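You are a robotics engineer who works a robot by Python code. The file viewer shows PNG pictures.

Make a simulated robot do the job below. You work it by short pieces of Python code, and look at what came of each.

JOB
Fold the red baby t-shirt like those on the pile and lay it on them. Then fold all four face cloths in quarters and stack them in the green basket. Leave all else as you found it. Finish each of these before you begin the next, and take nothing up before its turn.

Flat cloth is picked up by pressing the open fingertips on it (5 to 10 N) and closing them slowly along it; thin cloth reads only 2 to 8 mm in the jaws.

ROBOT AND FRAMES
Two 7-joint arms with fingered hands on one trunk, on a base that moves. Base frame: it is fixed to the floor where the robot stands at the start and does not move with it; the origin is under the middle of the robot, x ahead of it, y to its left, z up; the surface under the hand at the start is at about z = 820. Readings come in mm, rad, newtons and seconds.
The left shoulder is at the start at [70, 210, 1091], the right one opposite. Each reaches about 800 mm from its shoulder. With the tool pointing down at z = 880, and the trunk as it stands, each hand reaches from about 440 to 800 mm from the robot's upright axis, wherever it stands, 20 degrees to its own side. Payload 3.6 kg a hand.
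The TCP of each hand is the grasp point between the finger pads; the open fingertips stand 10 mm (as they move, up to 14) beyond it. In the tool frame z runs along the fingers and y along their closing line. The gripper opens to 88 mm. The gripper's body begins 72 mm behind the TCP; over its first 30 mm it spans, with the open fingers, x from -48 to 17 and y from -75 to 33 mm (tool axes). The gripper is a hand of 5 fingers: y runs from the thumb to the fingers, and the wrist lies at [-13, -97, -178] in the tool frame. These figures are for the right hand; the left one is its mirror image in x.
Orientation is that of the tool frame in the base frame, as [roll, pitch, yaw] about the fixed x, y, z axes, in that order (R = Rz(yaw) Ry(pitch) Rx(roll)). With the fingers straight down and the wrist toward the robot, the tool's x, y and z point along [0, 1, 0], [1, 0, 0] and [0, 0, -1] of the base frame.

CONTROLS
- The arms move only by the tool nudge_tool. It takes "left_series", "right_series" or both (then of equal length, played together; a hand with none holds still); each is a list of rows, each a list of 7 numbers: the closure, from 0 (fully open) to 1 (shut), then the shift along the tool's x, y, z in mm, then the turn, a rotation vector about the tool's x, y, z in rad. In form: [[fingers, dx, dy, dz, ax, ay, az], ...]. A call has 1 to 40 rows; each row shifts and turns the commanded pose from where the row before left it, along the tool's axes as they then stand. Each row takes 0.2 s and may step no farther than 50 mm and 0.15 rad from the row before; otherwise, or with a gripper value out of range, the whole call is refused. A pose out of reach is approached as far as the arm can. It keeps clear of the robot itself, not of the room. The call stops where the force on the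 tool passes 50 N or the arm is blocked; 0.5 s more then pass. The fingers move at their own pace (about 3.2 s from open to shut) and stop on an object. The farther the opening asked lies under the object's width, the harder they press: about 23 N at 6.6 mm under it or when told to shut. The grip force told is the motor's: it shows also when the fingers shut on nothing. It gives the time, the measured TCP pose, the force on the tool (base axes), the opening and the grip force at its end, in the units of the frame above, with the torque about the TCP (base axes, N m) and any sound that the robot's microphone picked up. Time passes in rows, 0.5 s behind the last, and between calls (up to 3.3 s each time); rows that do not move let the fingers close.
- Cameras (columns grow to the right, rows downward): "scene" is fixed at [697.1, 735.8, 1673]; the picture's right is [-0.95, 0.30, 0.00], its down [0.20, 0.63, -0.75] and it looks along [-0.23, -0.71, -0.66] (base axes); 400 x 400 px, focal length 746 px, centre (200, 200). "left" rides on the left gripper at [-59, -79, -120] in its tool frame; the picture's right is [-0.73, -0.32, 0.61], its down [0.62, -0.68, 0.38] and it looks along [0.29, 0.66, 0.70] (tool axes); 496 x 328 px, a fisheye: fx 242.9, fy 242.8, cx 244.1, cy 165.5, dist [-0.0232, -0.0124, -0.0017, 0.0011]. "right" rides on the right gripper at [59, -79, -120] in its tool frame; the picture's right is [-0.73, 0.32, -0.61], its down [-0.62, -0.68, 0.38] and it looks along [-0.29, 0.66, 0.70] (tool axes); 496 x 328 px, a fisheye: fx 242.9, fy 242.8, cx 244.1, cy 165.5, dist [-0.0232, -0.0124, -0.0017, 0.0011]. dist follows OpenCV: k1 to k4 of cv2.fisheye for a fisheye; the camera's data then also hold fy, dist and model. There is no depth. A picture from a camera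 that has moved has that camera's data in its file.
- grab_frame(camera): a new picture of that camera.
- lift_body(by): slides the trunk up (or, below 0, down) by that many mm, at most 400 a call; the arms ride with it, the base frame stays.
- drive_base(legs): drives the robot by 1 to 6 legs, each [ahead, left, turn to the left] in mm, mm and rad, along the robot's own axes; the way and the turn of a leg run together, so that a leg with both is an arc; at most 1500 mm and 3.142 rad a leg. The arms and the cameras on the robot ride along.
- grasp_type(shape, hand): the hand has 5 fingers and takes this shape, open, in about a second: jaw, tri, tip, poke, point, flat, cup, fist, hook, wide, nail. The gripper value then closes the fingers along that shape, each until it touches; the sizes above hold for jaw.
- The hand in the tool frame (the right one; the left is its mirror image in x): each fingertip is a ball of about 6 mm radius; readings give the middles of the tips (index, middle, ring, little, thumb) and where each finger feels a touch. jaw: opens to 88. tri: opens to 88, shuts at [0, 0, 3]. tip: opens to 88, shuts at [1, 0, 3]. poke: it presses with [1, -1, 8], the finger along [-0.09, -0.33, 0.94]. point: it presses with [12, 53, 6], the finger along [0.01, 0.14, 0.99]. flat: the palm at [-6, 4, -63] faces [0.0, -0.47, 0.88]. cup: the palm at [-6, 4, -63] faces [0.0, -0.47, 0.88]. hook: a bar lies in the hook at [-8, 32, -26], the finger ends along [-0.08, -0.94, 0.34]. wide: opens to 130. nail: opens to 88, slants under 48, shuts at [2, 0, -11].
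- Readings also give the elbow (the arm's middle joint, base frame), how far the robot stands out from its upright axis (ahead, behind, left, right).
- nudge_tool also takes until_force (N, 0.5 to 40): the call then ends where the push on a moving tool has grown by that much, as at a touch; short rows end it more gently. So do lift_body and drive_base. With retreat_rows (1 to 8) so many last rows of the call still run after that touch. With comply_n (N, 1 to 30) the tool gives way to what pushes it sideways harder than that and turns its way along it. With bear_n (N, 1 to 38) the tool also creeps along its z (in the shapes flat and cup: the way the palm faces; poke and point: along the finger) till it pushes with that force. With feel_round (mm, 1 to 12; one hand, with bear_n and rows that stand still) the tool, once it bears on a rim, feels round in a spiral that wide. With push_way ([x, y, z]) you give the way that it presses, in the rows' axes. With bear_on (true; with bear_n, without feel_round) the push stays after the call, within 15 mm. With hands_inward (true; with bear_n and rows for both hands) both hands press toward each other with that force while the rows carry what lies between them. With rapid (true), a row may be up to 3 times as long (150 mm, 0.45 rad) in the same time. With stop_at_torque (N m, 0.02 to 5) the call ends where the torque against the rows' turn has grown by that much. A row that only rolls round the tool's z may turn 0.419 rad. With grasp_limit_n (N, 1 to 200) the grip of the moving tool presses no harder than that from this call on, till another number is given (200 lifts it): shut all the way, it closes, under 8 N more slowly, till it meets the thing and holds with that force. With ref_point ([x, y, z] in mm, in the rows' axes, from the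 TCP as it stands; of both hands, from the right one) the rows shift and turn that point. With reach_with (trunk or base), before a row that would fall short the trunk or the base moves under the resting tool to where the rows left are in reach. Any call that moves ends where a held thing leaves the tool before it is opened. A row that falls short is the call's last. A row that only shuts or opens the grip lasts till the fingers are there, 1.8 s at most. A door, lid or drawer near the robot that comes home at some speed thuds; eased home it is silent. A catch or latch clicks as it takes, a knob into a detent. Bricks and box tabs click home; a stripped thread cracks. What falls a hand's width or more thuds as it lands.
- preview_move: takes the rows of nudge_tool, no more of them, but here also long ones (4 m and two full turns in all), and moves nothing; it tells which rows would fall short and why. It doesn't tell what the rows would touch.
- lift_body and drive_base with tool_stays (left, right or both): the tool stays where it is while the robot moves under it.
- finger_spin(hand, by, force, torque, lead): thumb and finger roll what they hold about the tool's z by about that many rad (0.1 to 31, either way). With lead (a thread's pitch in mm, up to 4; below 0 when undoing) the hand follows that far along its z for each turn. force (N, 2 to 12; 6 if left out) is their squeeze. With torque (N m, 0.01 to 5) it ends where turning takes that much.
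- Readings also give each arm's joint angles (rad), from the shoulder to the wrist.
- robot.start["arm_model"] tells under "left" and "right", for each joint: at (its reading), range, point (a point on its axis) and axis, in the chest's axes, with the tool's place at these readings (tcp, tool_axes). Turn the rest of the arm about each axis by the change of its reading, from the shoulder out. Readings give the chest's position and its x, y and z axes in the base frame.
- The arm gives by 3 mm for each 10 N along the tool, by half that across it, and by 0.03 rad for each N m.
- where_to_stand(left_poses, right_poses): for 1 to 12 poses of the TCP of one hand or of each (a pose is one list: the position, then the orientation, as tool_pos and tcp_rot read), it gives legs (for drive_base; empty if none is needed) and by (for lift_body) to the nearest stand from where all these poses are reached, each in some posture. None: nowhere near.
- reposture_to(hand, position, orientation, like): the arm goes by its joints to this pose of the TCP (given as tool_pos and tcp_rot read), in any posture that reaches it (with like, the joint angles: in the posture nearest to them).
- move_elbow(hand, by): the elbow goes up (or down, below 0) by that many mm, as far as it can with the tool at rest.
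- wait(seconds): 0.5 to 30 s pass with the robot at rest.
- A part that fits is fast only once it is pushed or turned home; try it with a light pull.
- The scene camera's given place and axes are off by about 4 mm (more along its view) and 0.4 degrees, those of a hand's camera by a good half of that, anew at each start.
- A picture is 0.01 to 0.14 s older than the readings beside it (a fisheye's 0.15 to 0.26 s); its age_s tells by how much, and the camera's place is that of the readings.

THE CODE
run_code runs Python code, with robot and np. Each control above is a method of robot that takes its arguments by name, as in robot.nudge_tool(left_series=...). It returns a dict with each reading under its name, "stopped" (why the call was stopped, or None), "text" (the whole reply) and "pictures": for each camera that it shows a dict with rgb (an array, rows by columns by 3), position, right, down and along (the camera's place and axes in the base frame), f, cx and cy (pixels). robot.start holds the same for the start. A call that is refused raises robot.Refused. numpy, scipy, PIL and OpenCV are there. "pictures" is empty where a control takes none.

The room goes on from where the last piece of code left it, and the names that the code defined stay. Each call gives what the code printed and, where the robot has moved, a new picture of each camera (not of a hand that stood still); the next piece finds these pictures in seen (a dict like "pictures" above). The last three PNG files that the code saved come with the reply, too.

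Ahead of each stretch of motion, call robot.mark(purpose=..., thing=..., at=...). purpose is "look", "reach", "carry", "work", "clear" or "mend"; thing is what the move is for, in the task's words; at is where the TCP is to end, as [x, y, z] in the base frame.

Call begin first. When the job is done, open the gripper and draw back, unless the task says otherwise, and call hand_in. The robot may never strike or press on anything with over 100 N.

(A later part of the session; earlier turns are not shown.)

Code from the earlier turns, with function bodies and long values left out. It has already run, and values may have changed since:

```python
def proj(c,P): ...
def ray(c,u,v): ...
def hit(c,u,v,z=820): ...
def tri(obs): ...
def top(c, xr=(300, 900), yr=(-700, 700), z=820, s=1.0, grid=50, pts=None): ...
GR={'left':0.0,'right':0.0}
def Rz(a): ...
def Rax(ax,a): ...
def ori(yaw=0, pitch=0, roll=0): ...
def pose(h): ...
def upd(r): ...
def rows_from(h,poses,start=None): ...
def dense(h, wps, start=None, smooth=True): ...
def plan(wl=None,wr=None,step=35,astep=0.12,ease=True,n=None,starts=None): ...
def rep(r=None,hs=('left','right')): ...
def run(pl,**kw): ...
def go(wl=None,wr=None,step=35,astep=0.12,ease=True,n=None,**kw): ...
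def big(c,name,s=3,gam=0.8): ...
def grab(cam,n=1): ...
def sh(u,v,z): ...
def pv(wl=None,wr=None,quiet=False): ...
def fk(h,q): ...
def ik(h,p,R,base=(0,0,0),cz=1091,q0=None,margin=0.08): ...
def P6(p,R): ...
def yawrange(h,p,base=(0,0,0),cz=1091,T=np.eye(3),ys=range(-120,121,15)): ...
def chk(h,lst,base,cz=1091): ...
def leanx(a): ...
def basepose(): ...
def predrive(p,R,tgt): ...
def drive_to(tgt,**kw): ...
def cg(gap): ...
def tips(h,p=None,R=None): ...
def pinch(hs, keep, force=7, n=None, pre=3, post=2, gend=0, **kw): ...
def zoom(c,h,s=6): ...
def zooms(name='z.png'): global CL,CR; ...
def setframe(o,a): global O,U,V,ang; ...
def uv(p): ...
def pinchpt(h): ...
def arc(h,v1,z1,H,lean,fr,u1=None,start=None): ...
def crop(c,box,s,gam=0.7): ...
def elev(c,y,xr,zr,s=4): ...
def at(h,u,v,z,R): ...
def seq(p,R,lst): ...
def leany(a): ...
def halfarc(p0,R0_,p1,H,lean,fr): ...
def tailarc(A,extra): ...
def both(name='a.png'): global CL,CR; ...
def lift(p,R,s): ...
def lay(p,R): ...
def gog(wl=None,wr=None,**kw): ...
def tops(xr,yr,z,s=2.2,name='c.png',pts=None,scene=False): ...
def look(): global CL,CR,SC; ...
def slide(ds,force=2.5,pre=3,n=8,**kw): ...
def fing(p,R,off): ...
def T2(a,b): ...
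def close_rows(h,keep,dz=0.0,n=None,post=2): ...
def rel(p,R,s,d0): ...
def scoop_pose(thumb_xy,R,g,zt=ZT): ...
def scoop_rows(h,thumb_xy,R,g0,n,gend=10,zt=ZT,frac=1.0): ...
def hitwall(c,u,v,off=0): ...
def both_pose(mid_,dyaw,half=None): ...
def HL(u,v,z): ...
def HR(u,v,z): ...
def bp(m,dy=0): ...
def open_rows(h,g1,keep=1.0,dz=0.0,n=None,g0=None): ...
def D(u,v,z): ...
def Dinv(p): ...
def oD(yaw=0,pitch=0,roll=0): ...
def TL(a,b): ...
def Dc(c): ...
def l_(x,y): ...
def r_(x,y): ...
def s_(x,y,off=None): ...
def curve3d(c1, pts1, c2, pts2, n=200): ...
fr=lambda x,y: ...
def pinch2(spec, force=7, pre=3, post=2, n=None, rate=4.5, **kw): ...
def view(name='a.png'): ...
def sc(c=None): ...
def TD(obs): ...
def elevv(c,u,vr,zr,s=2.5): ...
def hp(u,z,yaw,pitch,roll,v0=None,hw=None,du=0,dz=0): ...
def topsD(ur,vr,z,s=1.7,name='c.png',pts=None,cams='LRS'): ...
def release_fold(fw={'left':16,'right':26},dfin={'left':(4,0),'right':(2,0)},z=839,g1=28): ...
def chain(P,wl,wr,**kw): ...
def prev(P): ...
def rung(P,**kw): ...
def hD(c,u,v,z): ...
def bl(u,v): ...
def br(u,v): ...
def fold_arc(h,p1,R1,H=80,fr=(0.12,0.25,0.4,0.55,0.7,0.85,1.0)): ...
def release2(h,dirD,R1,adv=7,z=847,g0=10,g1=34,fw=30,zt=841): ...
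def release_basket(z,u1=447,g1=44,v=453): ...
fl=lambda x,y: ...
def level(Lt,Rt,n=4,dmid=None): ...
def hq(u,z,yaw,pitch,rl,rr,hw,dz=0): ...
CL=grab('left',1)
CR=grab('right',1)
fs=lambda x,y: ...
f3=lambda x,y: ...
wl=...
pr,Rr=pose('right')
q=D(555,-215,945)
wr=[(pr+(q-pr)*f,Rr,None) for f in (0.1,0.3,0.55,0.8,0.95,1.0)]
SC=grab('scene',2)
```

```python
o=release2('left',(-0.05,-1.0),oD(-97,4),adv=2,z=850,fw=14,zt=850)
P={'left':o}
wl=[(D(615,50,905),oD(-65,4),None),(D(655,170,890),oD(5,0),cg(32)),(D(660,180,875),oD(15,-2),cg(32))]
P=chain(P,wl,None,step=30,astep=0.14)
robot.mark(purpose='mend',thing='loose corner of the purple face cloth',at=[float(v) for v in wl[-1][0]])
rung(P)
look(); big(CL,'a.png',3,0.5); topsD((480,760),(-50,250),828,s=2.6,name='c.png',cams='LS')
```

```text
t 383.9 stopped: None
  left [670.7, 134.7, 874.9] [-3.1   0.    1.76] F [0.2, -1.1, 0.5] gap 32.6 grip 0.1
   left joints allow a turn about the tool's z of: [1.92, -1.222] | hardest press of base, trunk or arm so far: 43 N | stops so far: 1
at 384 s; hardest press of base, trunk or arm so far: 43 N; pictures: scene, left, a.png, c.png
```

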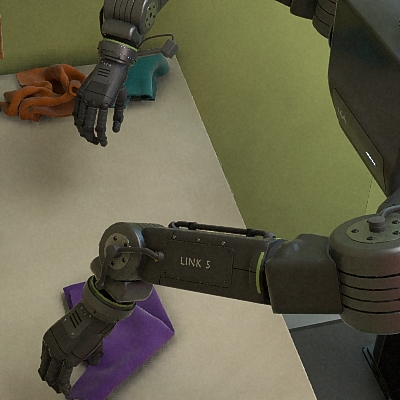

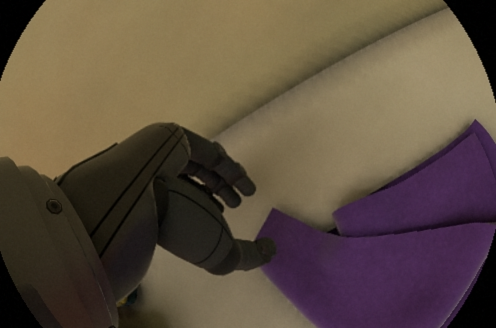

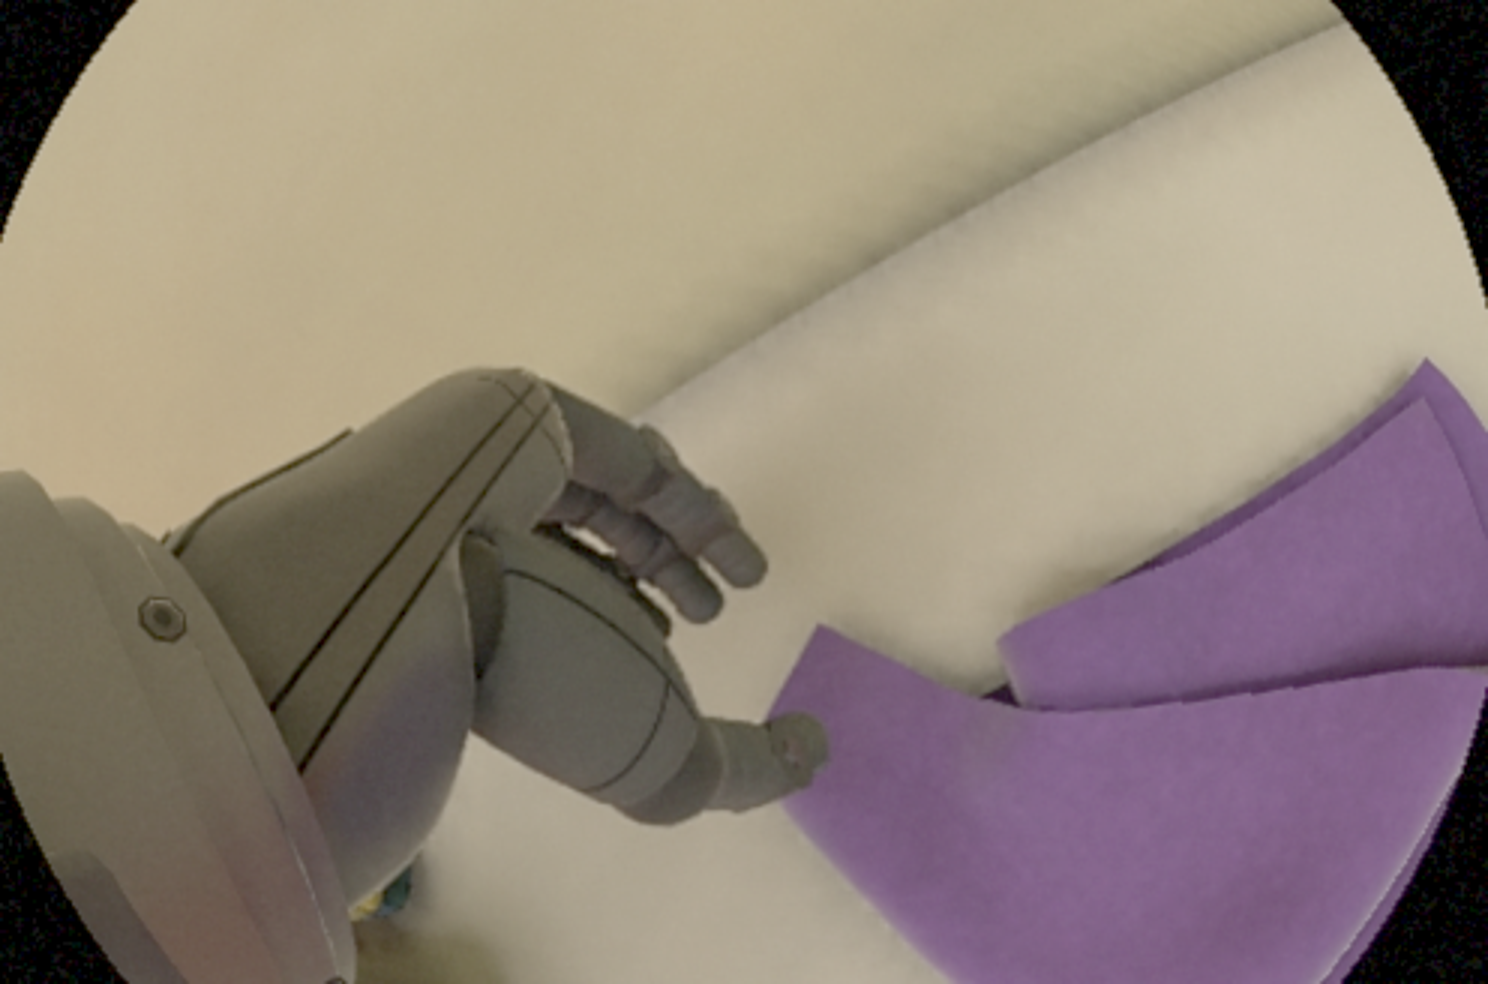

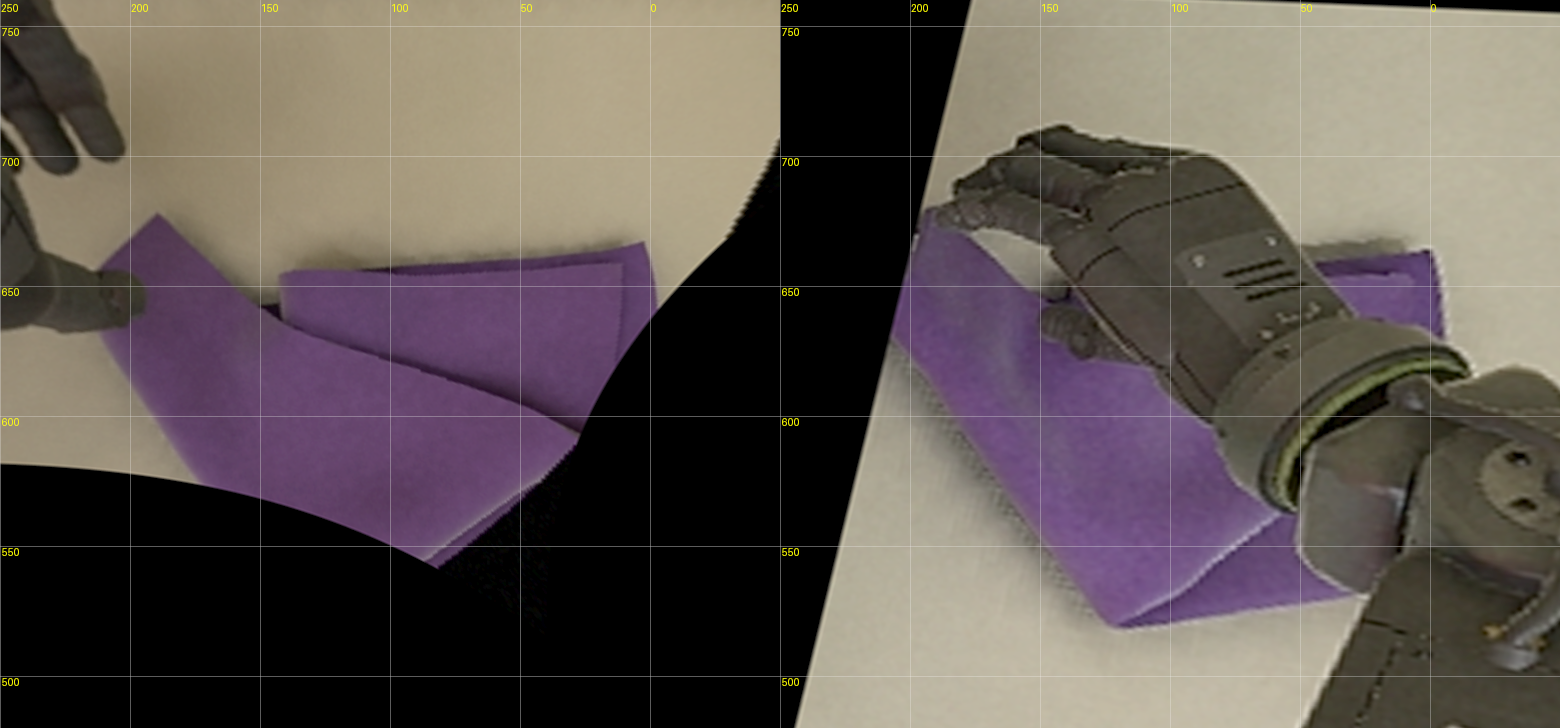

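```python
g=27; R=oD(5,-3); K=D(678,189,0); dv=R[:,1].copy(); dv[2]=0
pt=K+dv*(7-(g/2+6))-R[:,0]*1; pt[2]=833.5
gog([(pt+dv*2+[0,0,14],R,cg(g)),(pt,R,cg(g))],None,step=14)
pinch2({'left':dict(keep=0.2,dp=3)},force=7,pre=2,grasp_limit_n=12)
CL=grab('left',2); big(CL,'a.png',3,0.5)
```

```text
t 385.4 stopped: None
  left [677.5, 139.5, 834.0] [-3.09 -0.    1.59] F [1.3, -0.5, 1.5] gap 27.4 grip 0.1
   left joints allow a turn about the tool's z of: [1.745, -1.396] | hardest press of base, trunk or arm so far: 43 N | stops so far: 1
t 388.8 stopped: None
  left [679.3, 139.3, 829.3] [ 3.14 -0.    1.59] F [-1.4, -0.8, 6.4] gap 7.5 grip 12.2
   left_mean force: [-1.26, -1.04, 6.3] | right_mean force: [-0.51, 0.05, -0.28] | left joints allow a turn about the tool's z of: [0.524, -1.571] | hardest press of base, trunk or arm so far: 43 N | stops so far: 1
left [[-5.3, 7.4, 1.8], [8.6, 5.8, 1.4], [23.2, 4.5, 0.3], [35.8, 5.1, -10.1], [-0.7, -0.3, -0.5]]
at 389 s; hardest press of base, trunk or arm so far: 43 N; pictures: scene, left, a.png
```

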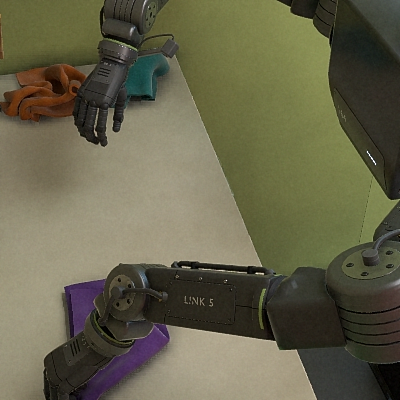

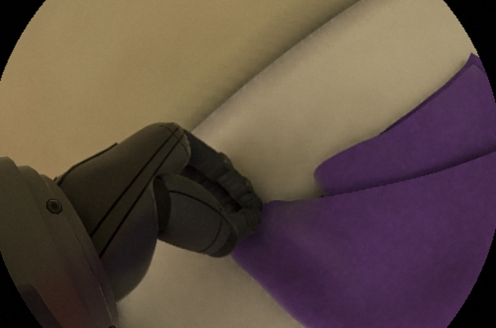

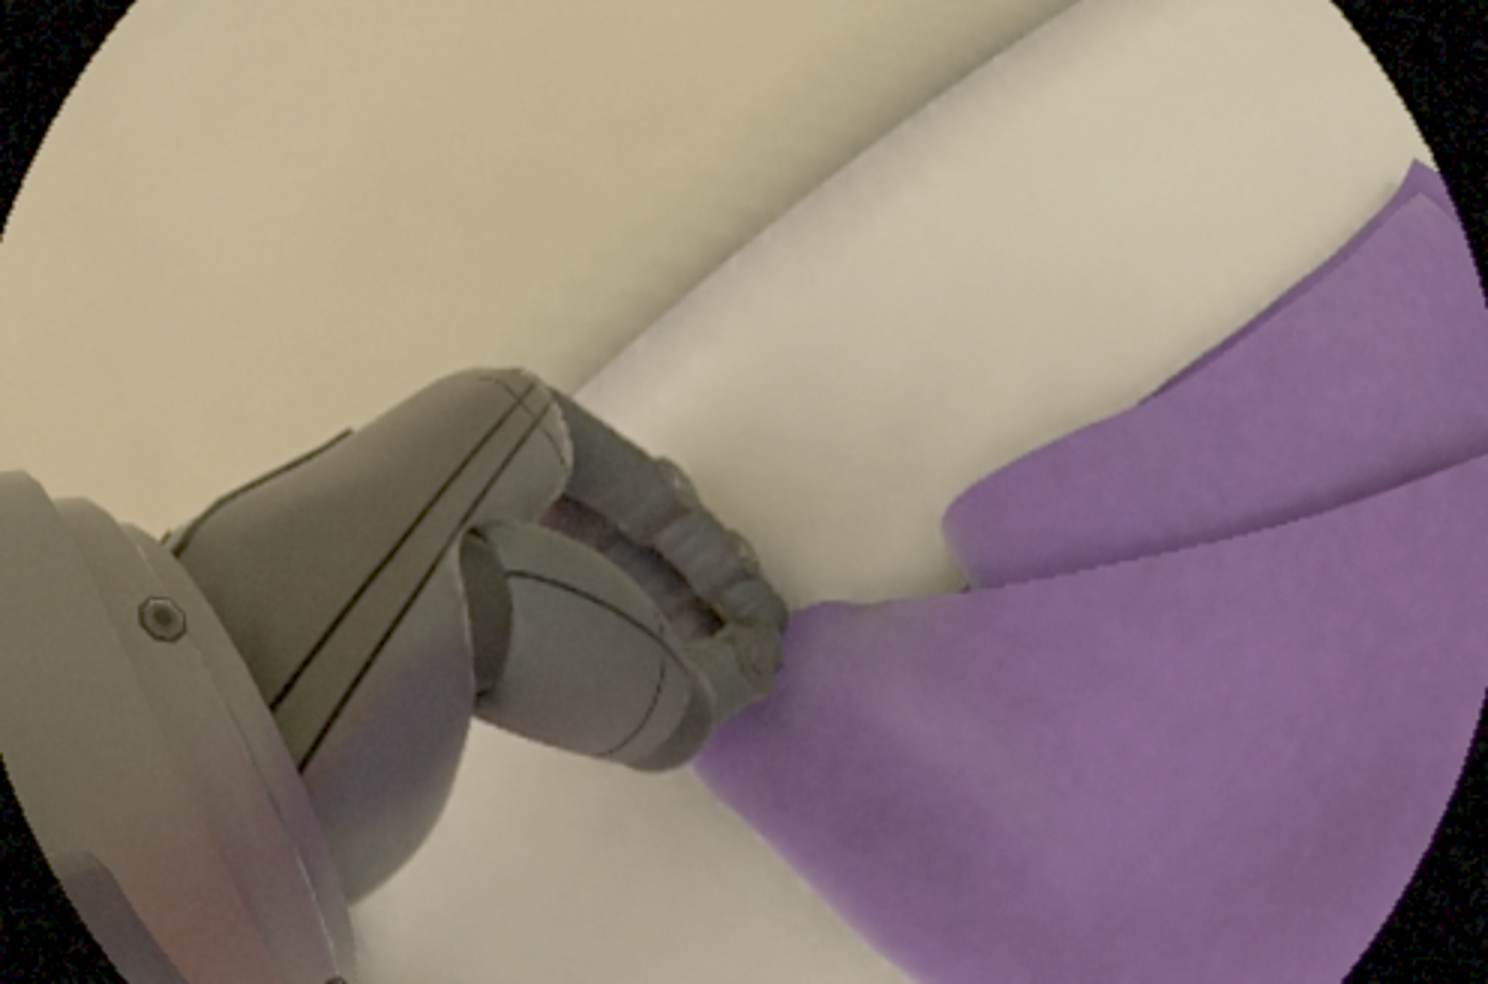

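```python
p,R=pose('left')
gog([(p+D(-2,-6,22),R,None)],None,step=10)
CL=grab('left',2); big(CL,'a.png',3,0.5)
```

```text
t 390.0 stopped: stopped in row 4 (left hand): the held thing left the tool; the commanded pose is now the measured one
  left [677.6, 133.8, 847.4] [ 3.14 -0.    1.59] F [-0.3, -0.5, 0.5] gap 0.0 grip 1.8
   left joints allow a turn about the tool's z of: [0.524, -1.396] | hardest press of base, trunk or arm so far: 43 N | stops so far: 1 | stopped in row 4 (left hand): the held thing left the tool; the commanded pose is now the measured one
at 390 s; hardest press of base, trunk or arm so far: 43 N; pictures: scene, left, a.png
```

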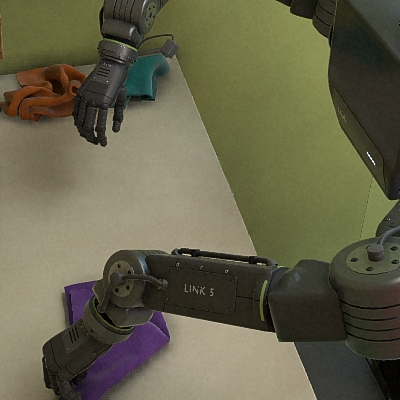

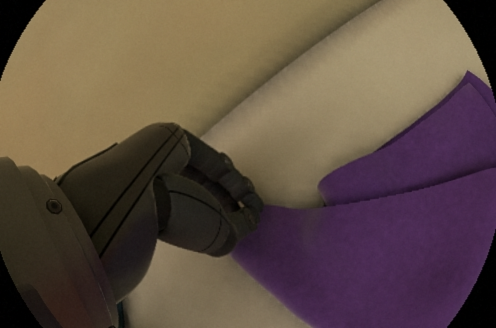

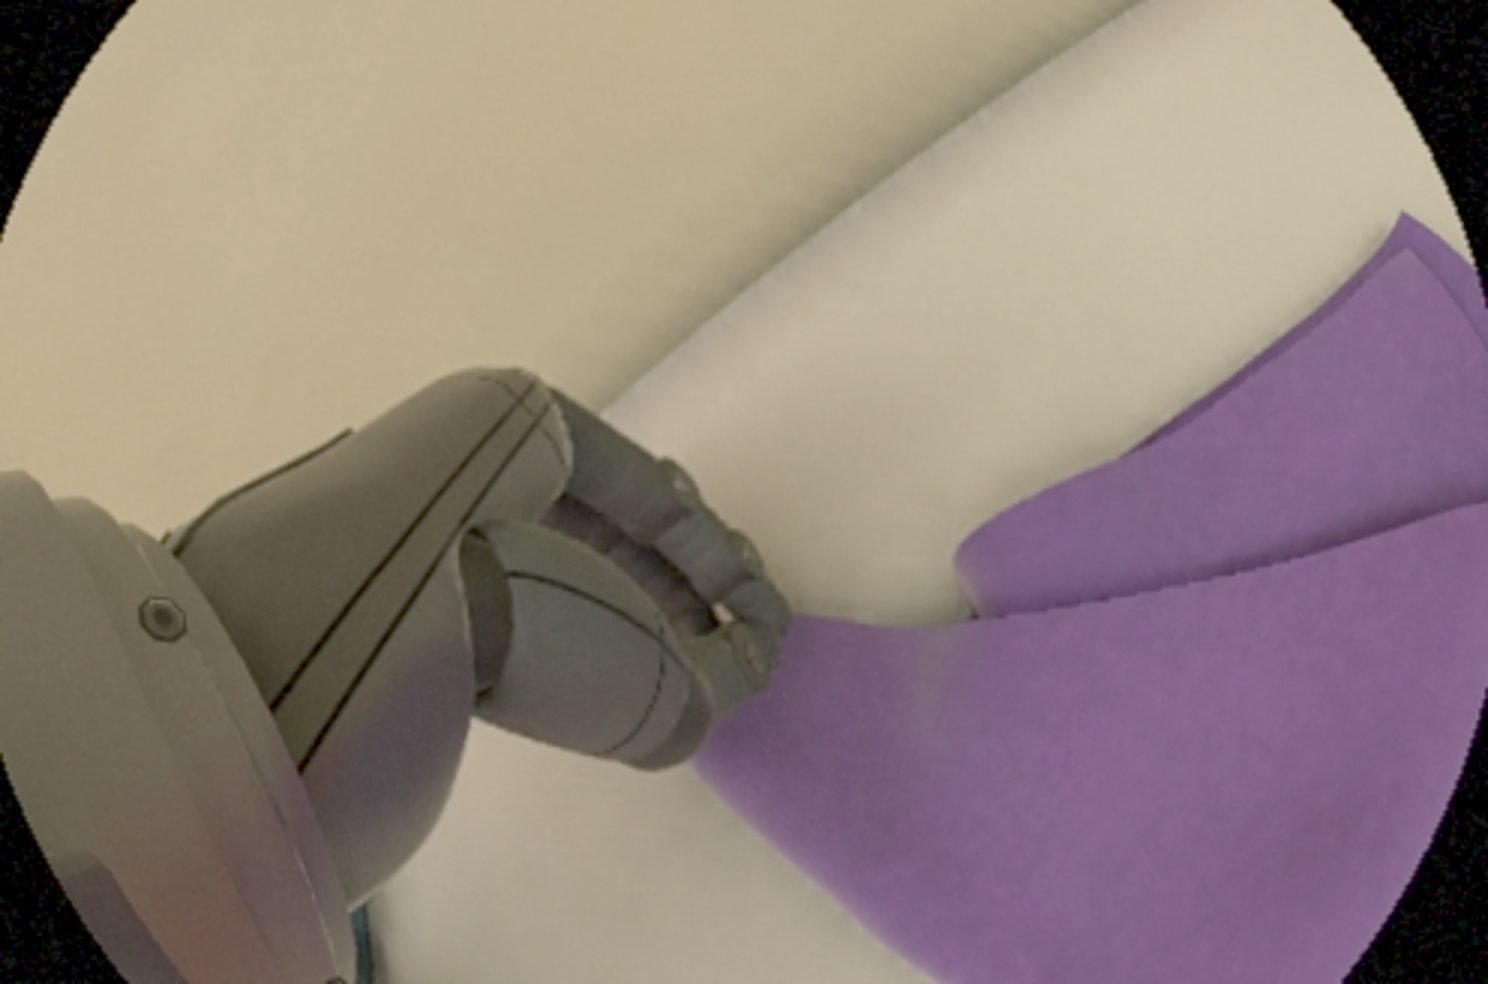

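```python
GR['left']=1.0
p,R=pose('left'); R=oD(5,3); g=38
pt=D(663,188,846)
gog([(pt,R,cg(g))],None,n=7,ease=False)
look(); big(CL,'a.png',3,0.5); topsD((600,720),(130,250),826,s=5,name='c.png',cams='LS')
```

```text
t 392.2 stopped: None
  left [674.3, 141.4, 846.2] [3.09 0.   1.59] F [0.2, -1.0, 0.6] gap 38.1 grip 0.2
   left joints allow a turn about the tool's z of: [0.524, -1.571] | hardest press of base, trunk or arm so far: 43 N | stops so far: 1
at 392 s; hardest press of base, trunk or arm so far: 43 N; pictures: scene, left, a.png, c.png
```

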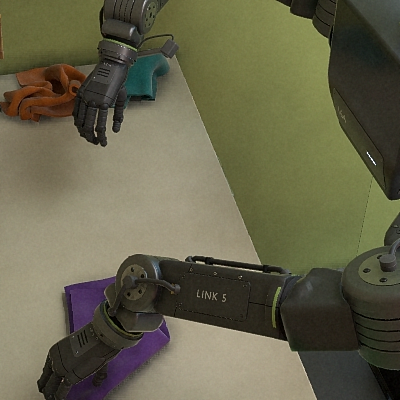

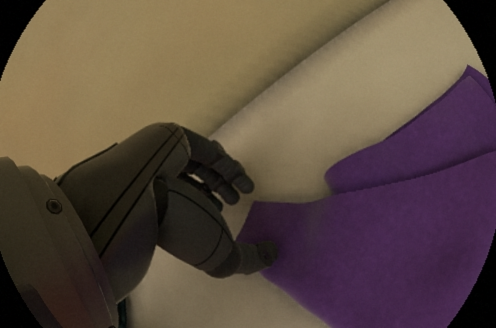

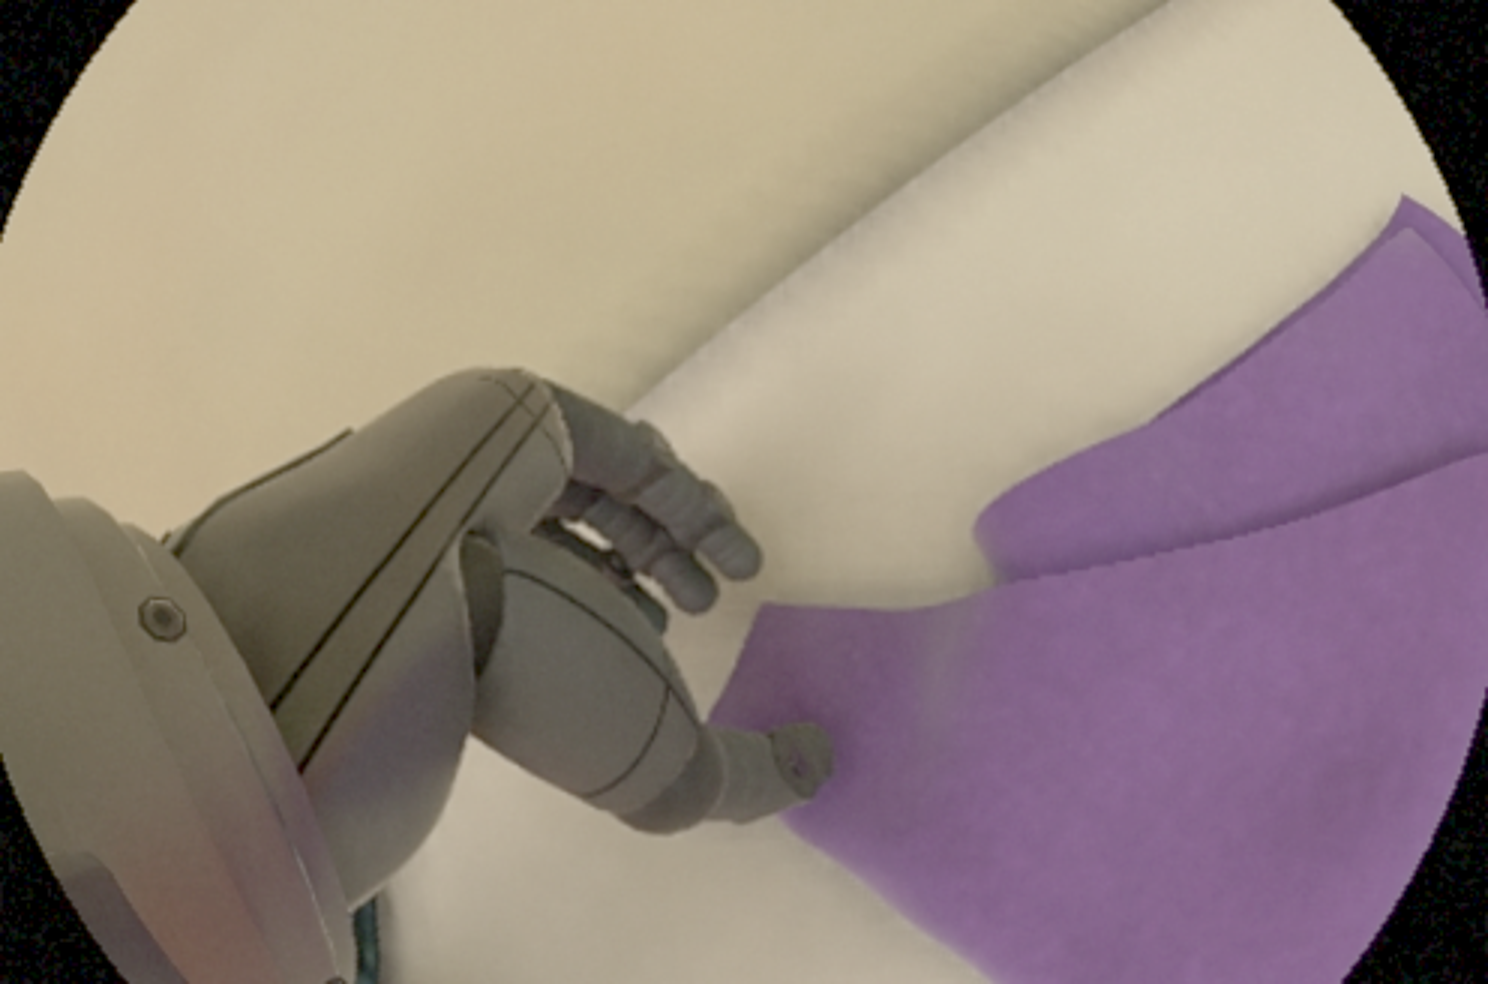

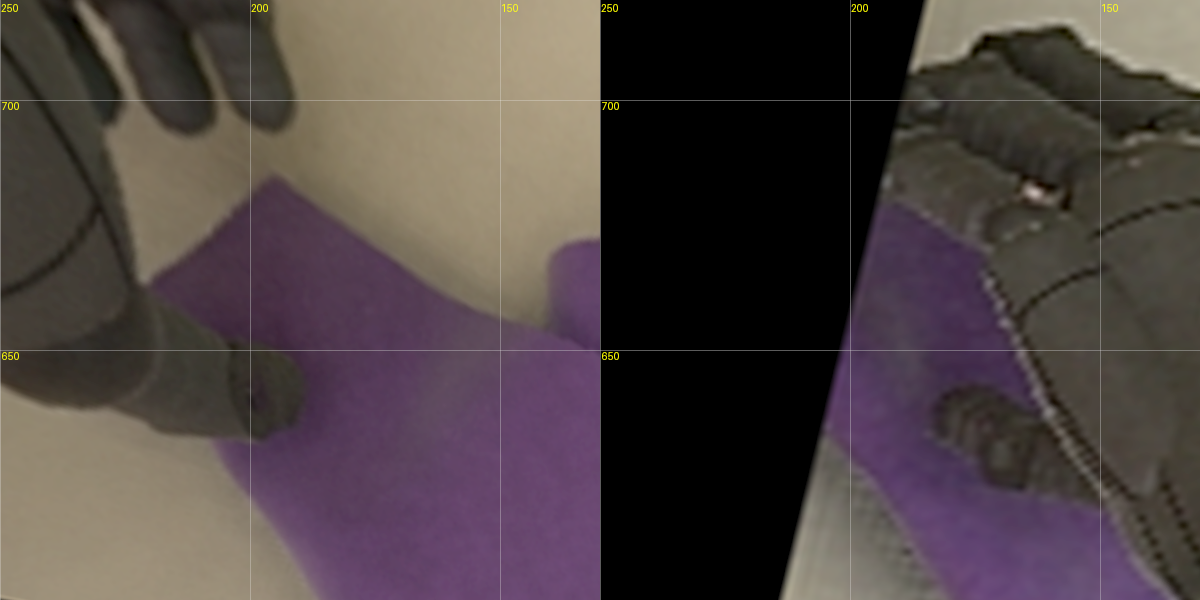

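```python
R=oD(-32,-10); g=32
pt=D(657,174,835)
rows=plan([(D(662,178,850),oD(-18,-4),cg(36)),(pt+D(3,-2,6),R,cg(g)),(pt,R,cg(g))],None,step=10)
rung(rows)
look(); big(CL,'a.png',3,0.5)
```

```text
t 394.4 stopped: None
  left [667.6, 127.7, 835.2] [-2.96  0.    0.94] F [0.6, -0.8, 0.4] gap 33.0 grip 0.0
   left joints allow a turn about the tool's z of: [1.047, -1.92] | hardest press of base, trunk or arm so far: 43 N | stops so far: 1
at 394 s; hardest press of base, trunk or arm so far: 43 N; pictures: scene, left, a.png
```

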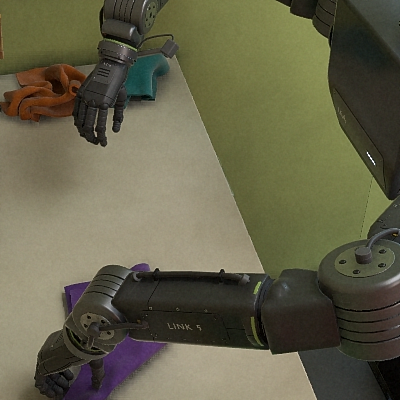

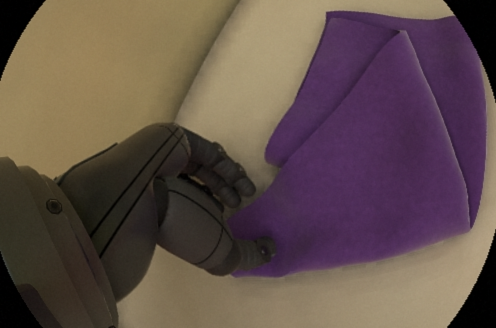

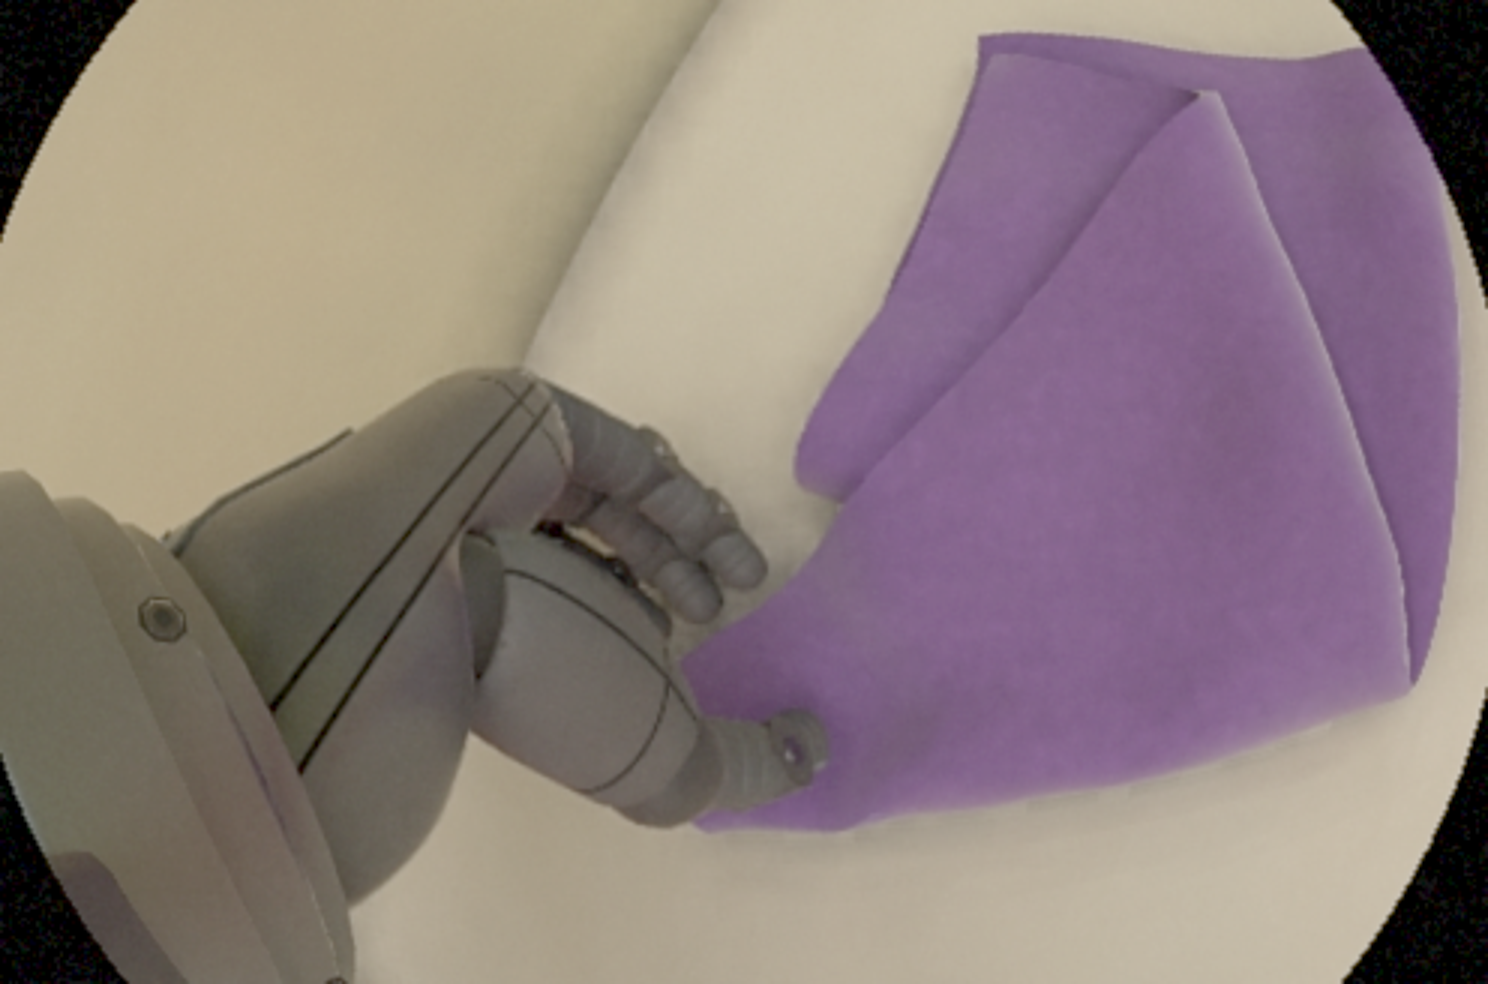

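```python
pinch2({'left':dict(keep=-0.5)},force=6,pre=3,grasp_limit_n=12)
CL=grab('left',2); big(CL,'a.png',3,0.5)
```

```text
t 397.5 stopped: None
  left [661.9, 132.3, 831.5] [-2.97  0.    0.94] F [1.6, -1.8, 6.6] gap 12.8 grip 12.1
   left_mean force: [1.57, -1.54, 5.69] | left_touch: [[-7.5, 12.2, 10.4], [5.7, 10.3, 10.4], -, -, -] | right_mean force: [-0.5, -0.04, -0.53] | left joints allow a turn about the tool's z of: [1.047, -1.92] | hardest press of base, trunk or arm so far: 43 N | stops so far: 1
left [[-5.2, 12.2, 3.3], [9.4, 12.0, 3.6], [23.5, 7.7, -0.3], [36.1, 8.9, -11.0], [-1.6, -3.9, 0.0]]
at 398 s; hardest press of base, trunk or arm so far: 43 N; pictures: scene, left, a.png
```

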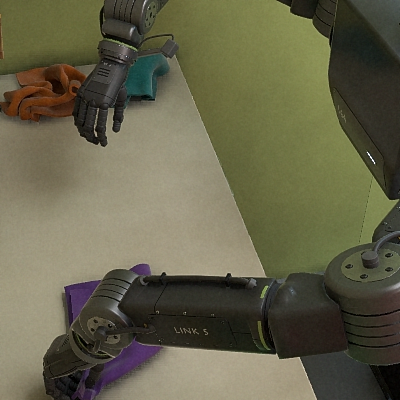

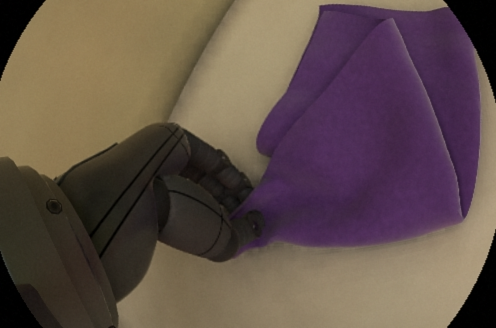

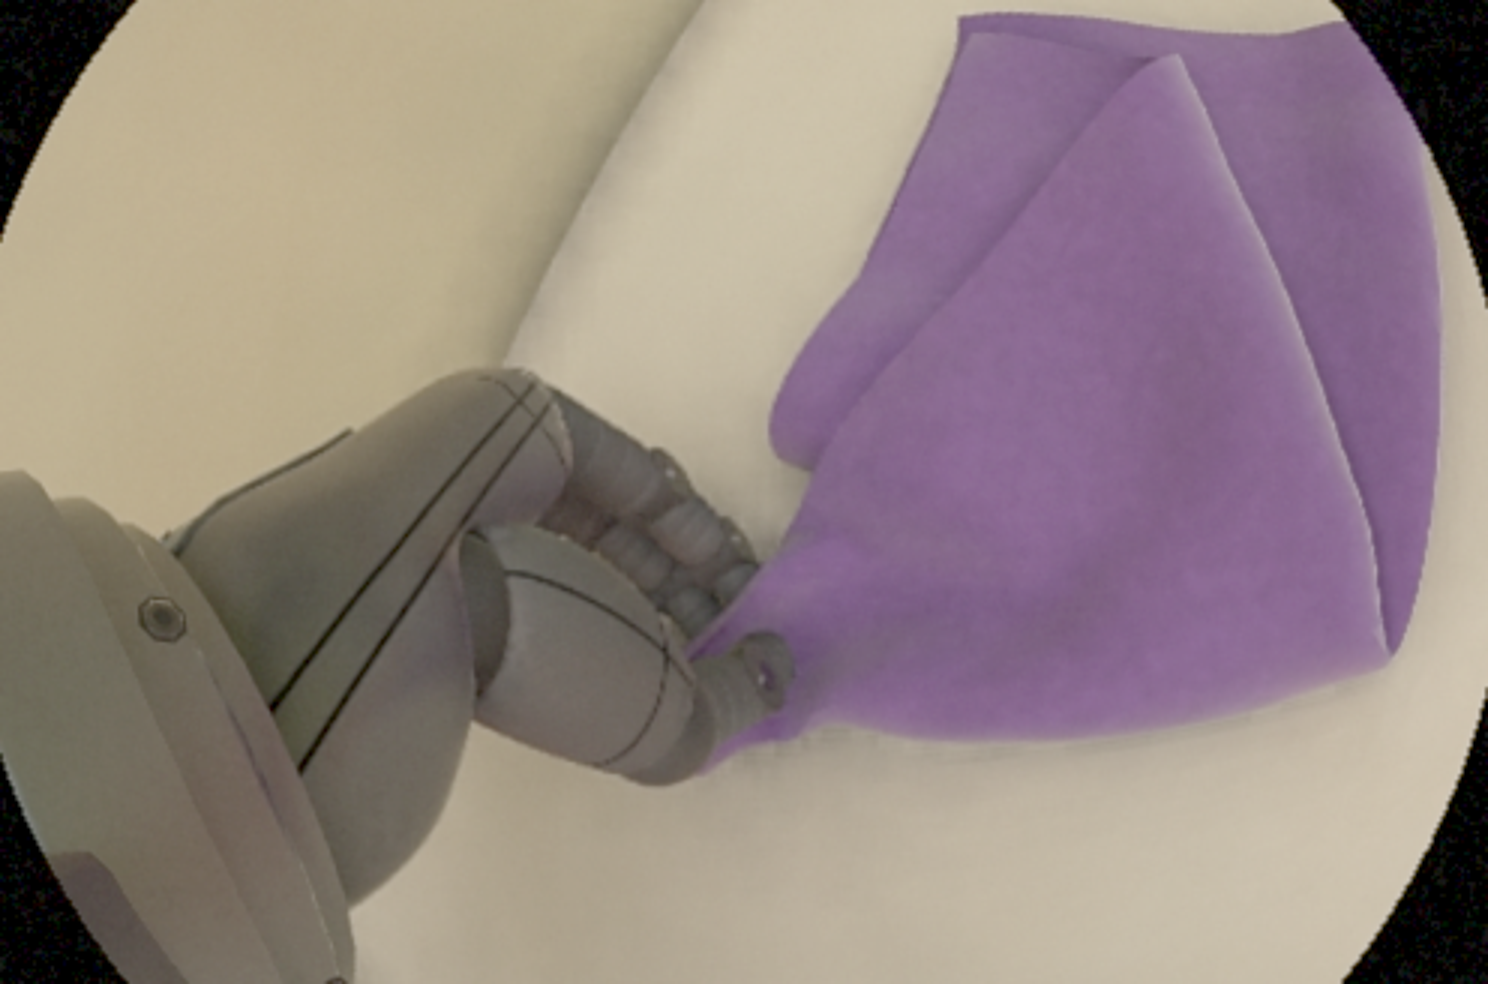

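```python
p,R=pose('left')
gog([(p+D(-3,-8,25),R,None),(p+D(-4,-35,42),oD(-42,-10),None)],None,step=16)
look(); big(CL,'a.png',3,0.5); crop(SC,(0,240,200,400),6,0.5).save('b.png')
```

```text
t 399.2 stopped: None
  left [654.7, 98.4, 870.8] [-2.96  0.01  0.76] F [0.1, 0.1, -0.2] gap 11.2 grip 11.7
   left joints allow a turn about the tool's z of: [0.873, -1.92] | hardest press of base, trunk or arm so far: 43 N | stops so far: 1
at 399 s; hardest press of base, trunk or arm so far: 43 N; pictures: scene, left, a.png, b.png
```

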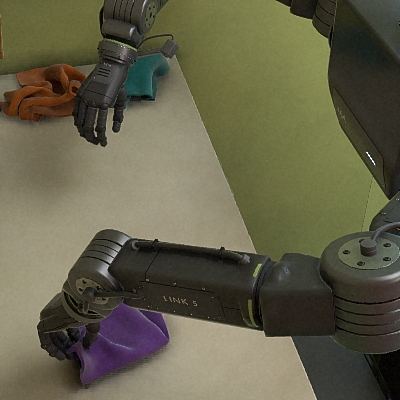

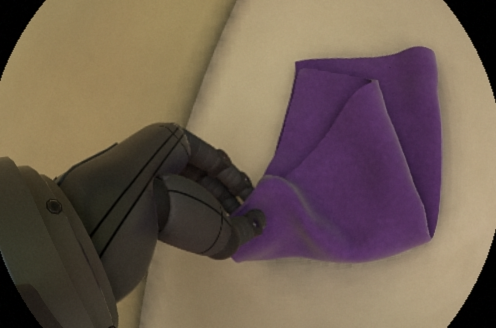

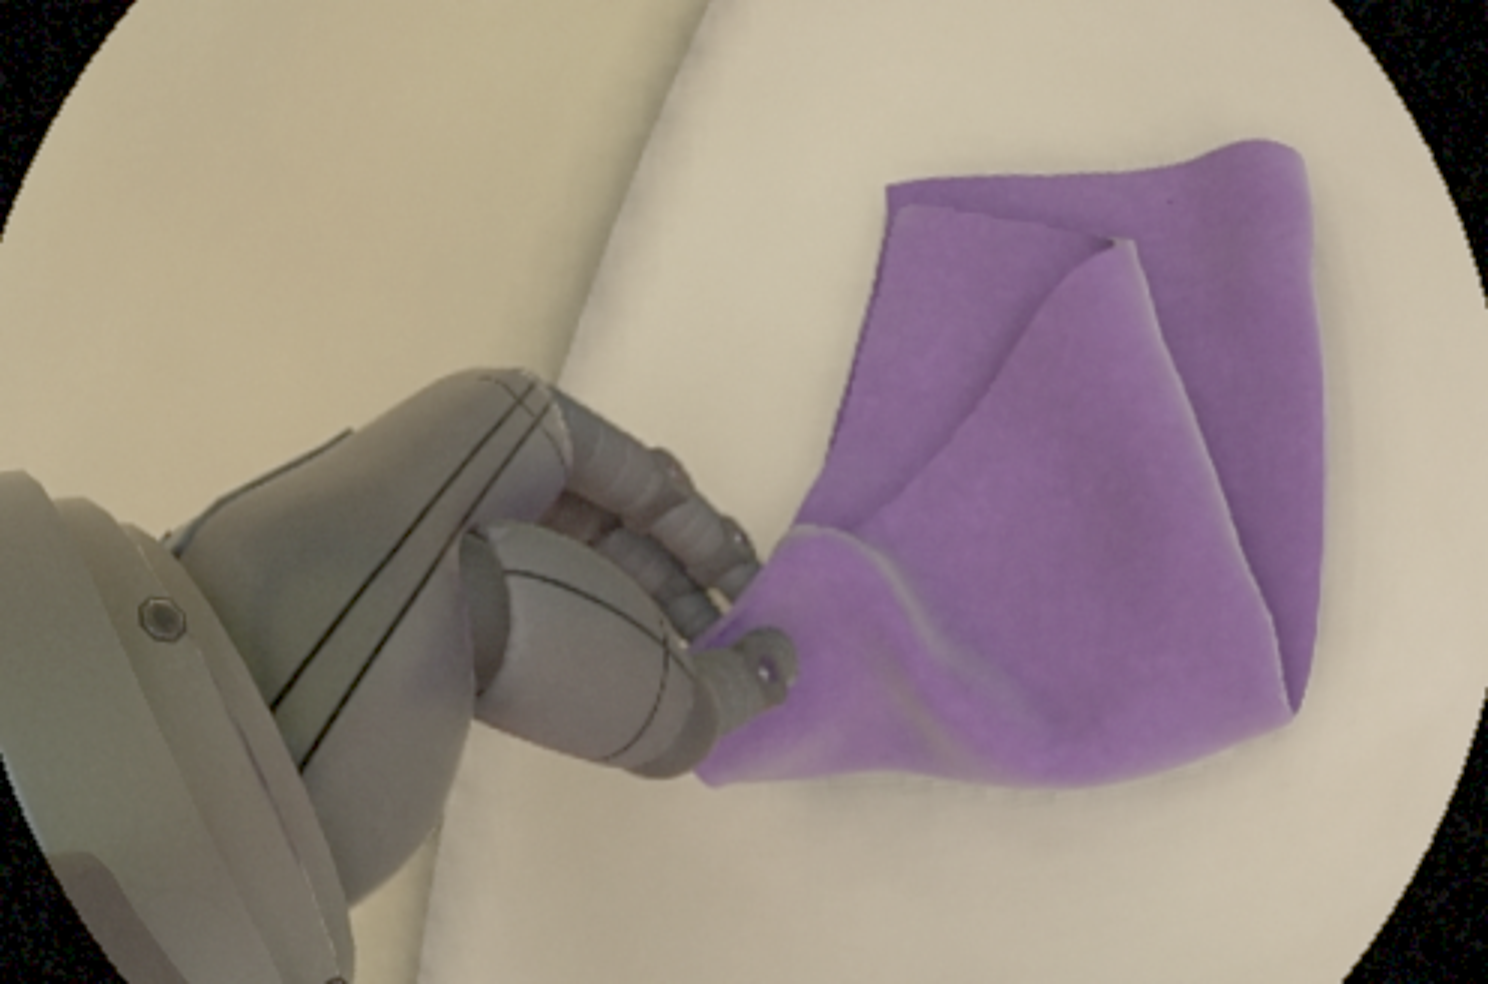

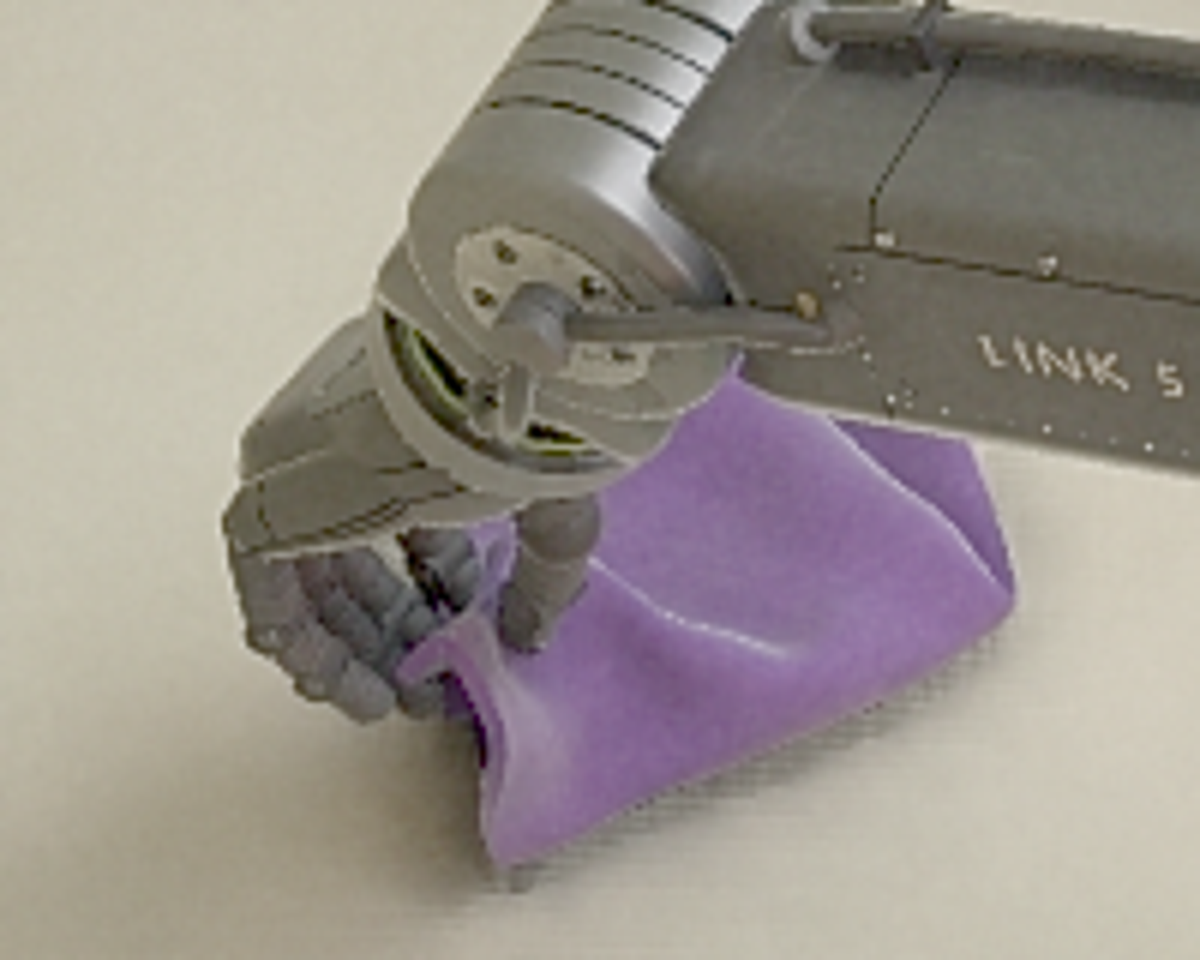

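```python
wl=[(D(634,135,912),oD(-55,-8),None),(D(624,112,942),oD(-68,-6),None),(D(624,75,928),oD(-78,-6),None),(D(627,48,895),oD(-83,-8),None)]
gog(wl,None,step=18)
look(); big(CL,'a.png',3,0.5); crop(SC,(0,240,200,400),6,0.5).save('b.png')
```

```text
t 402.1 stopped: None
  left [629.3, 4.3, 894.4] [-3.   -0.01  0.06] F [-0.4, 0.1, 0.3] gap 8.2 grip 11.4
   left joints allow a turn about the tool's z of: [0.524, -2.618] | hardest press of base, trunk or arm so far: 43 N | stops so far: 1
at 402 s; hardest press of base, trunk or arm so far: 43 N; pictures: scene, left, a.png, b.png
```

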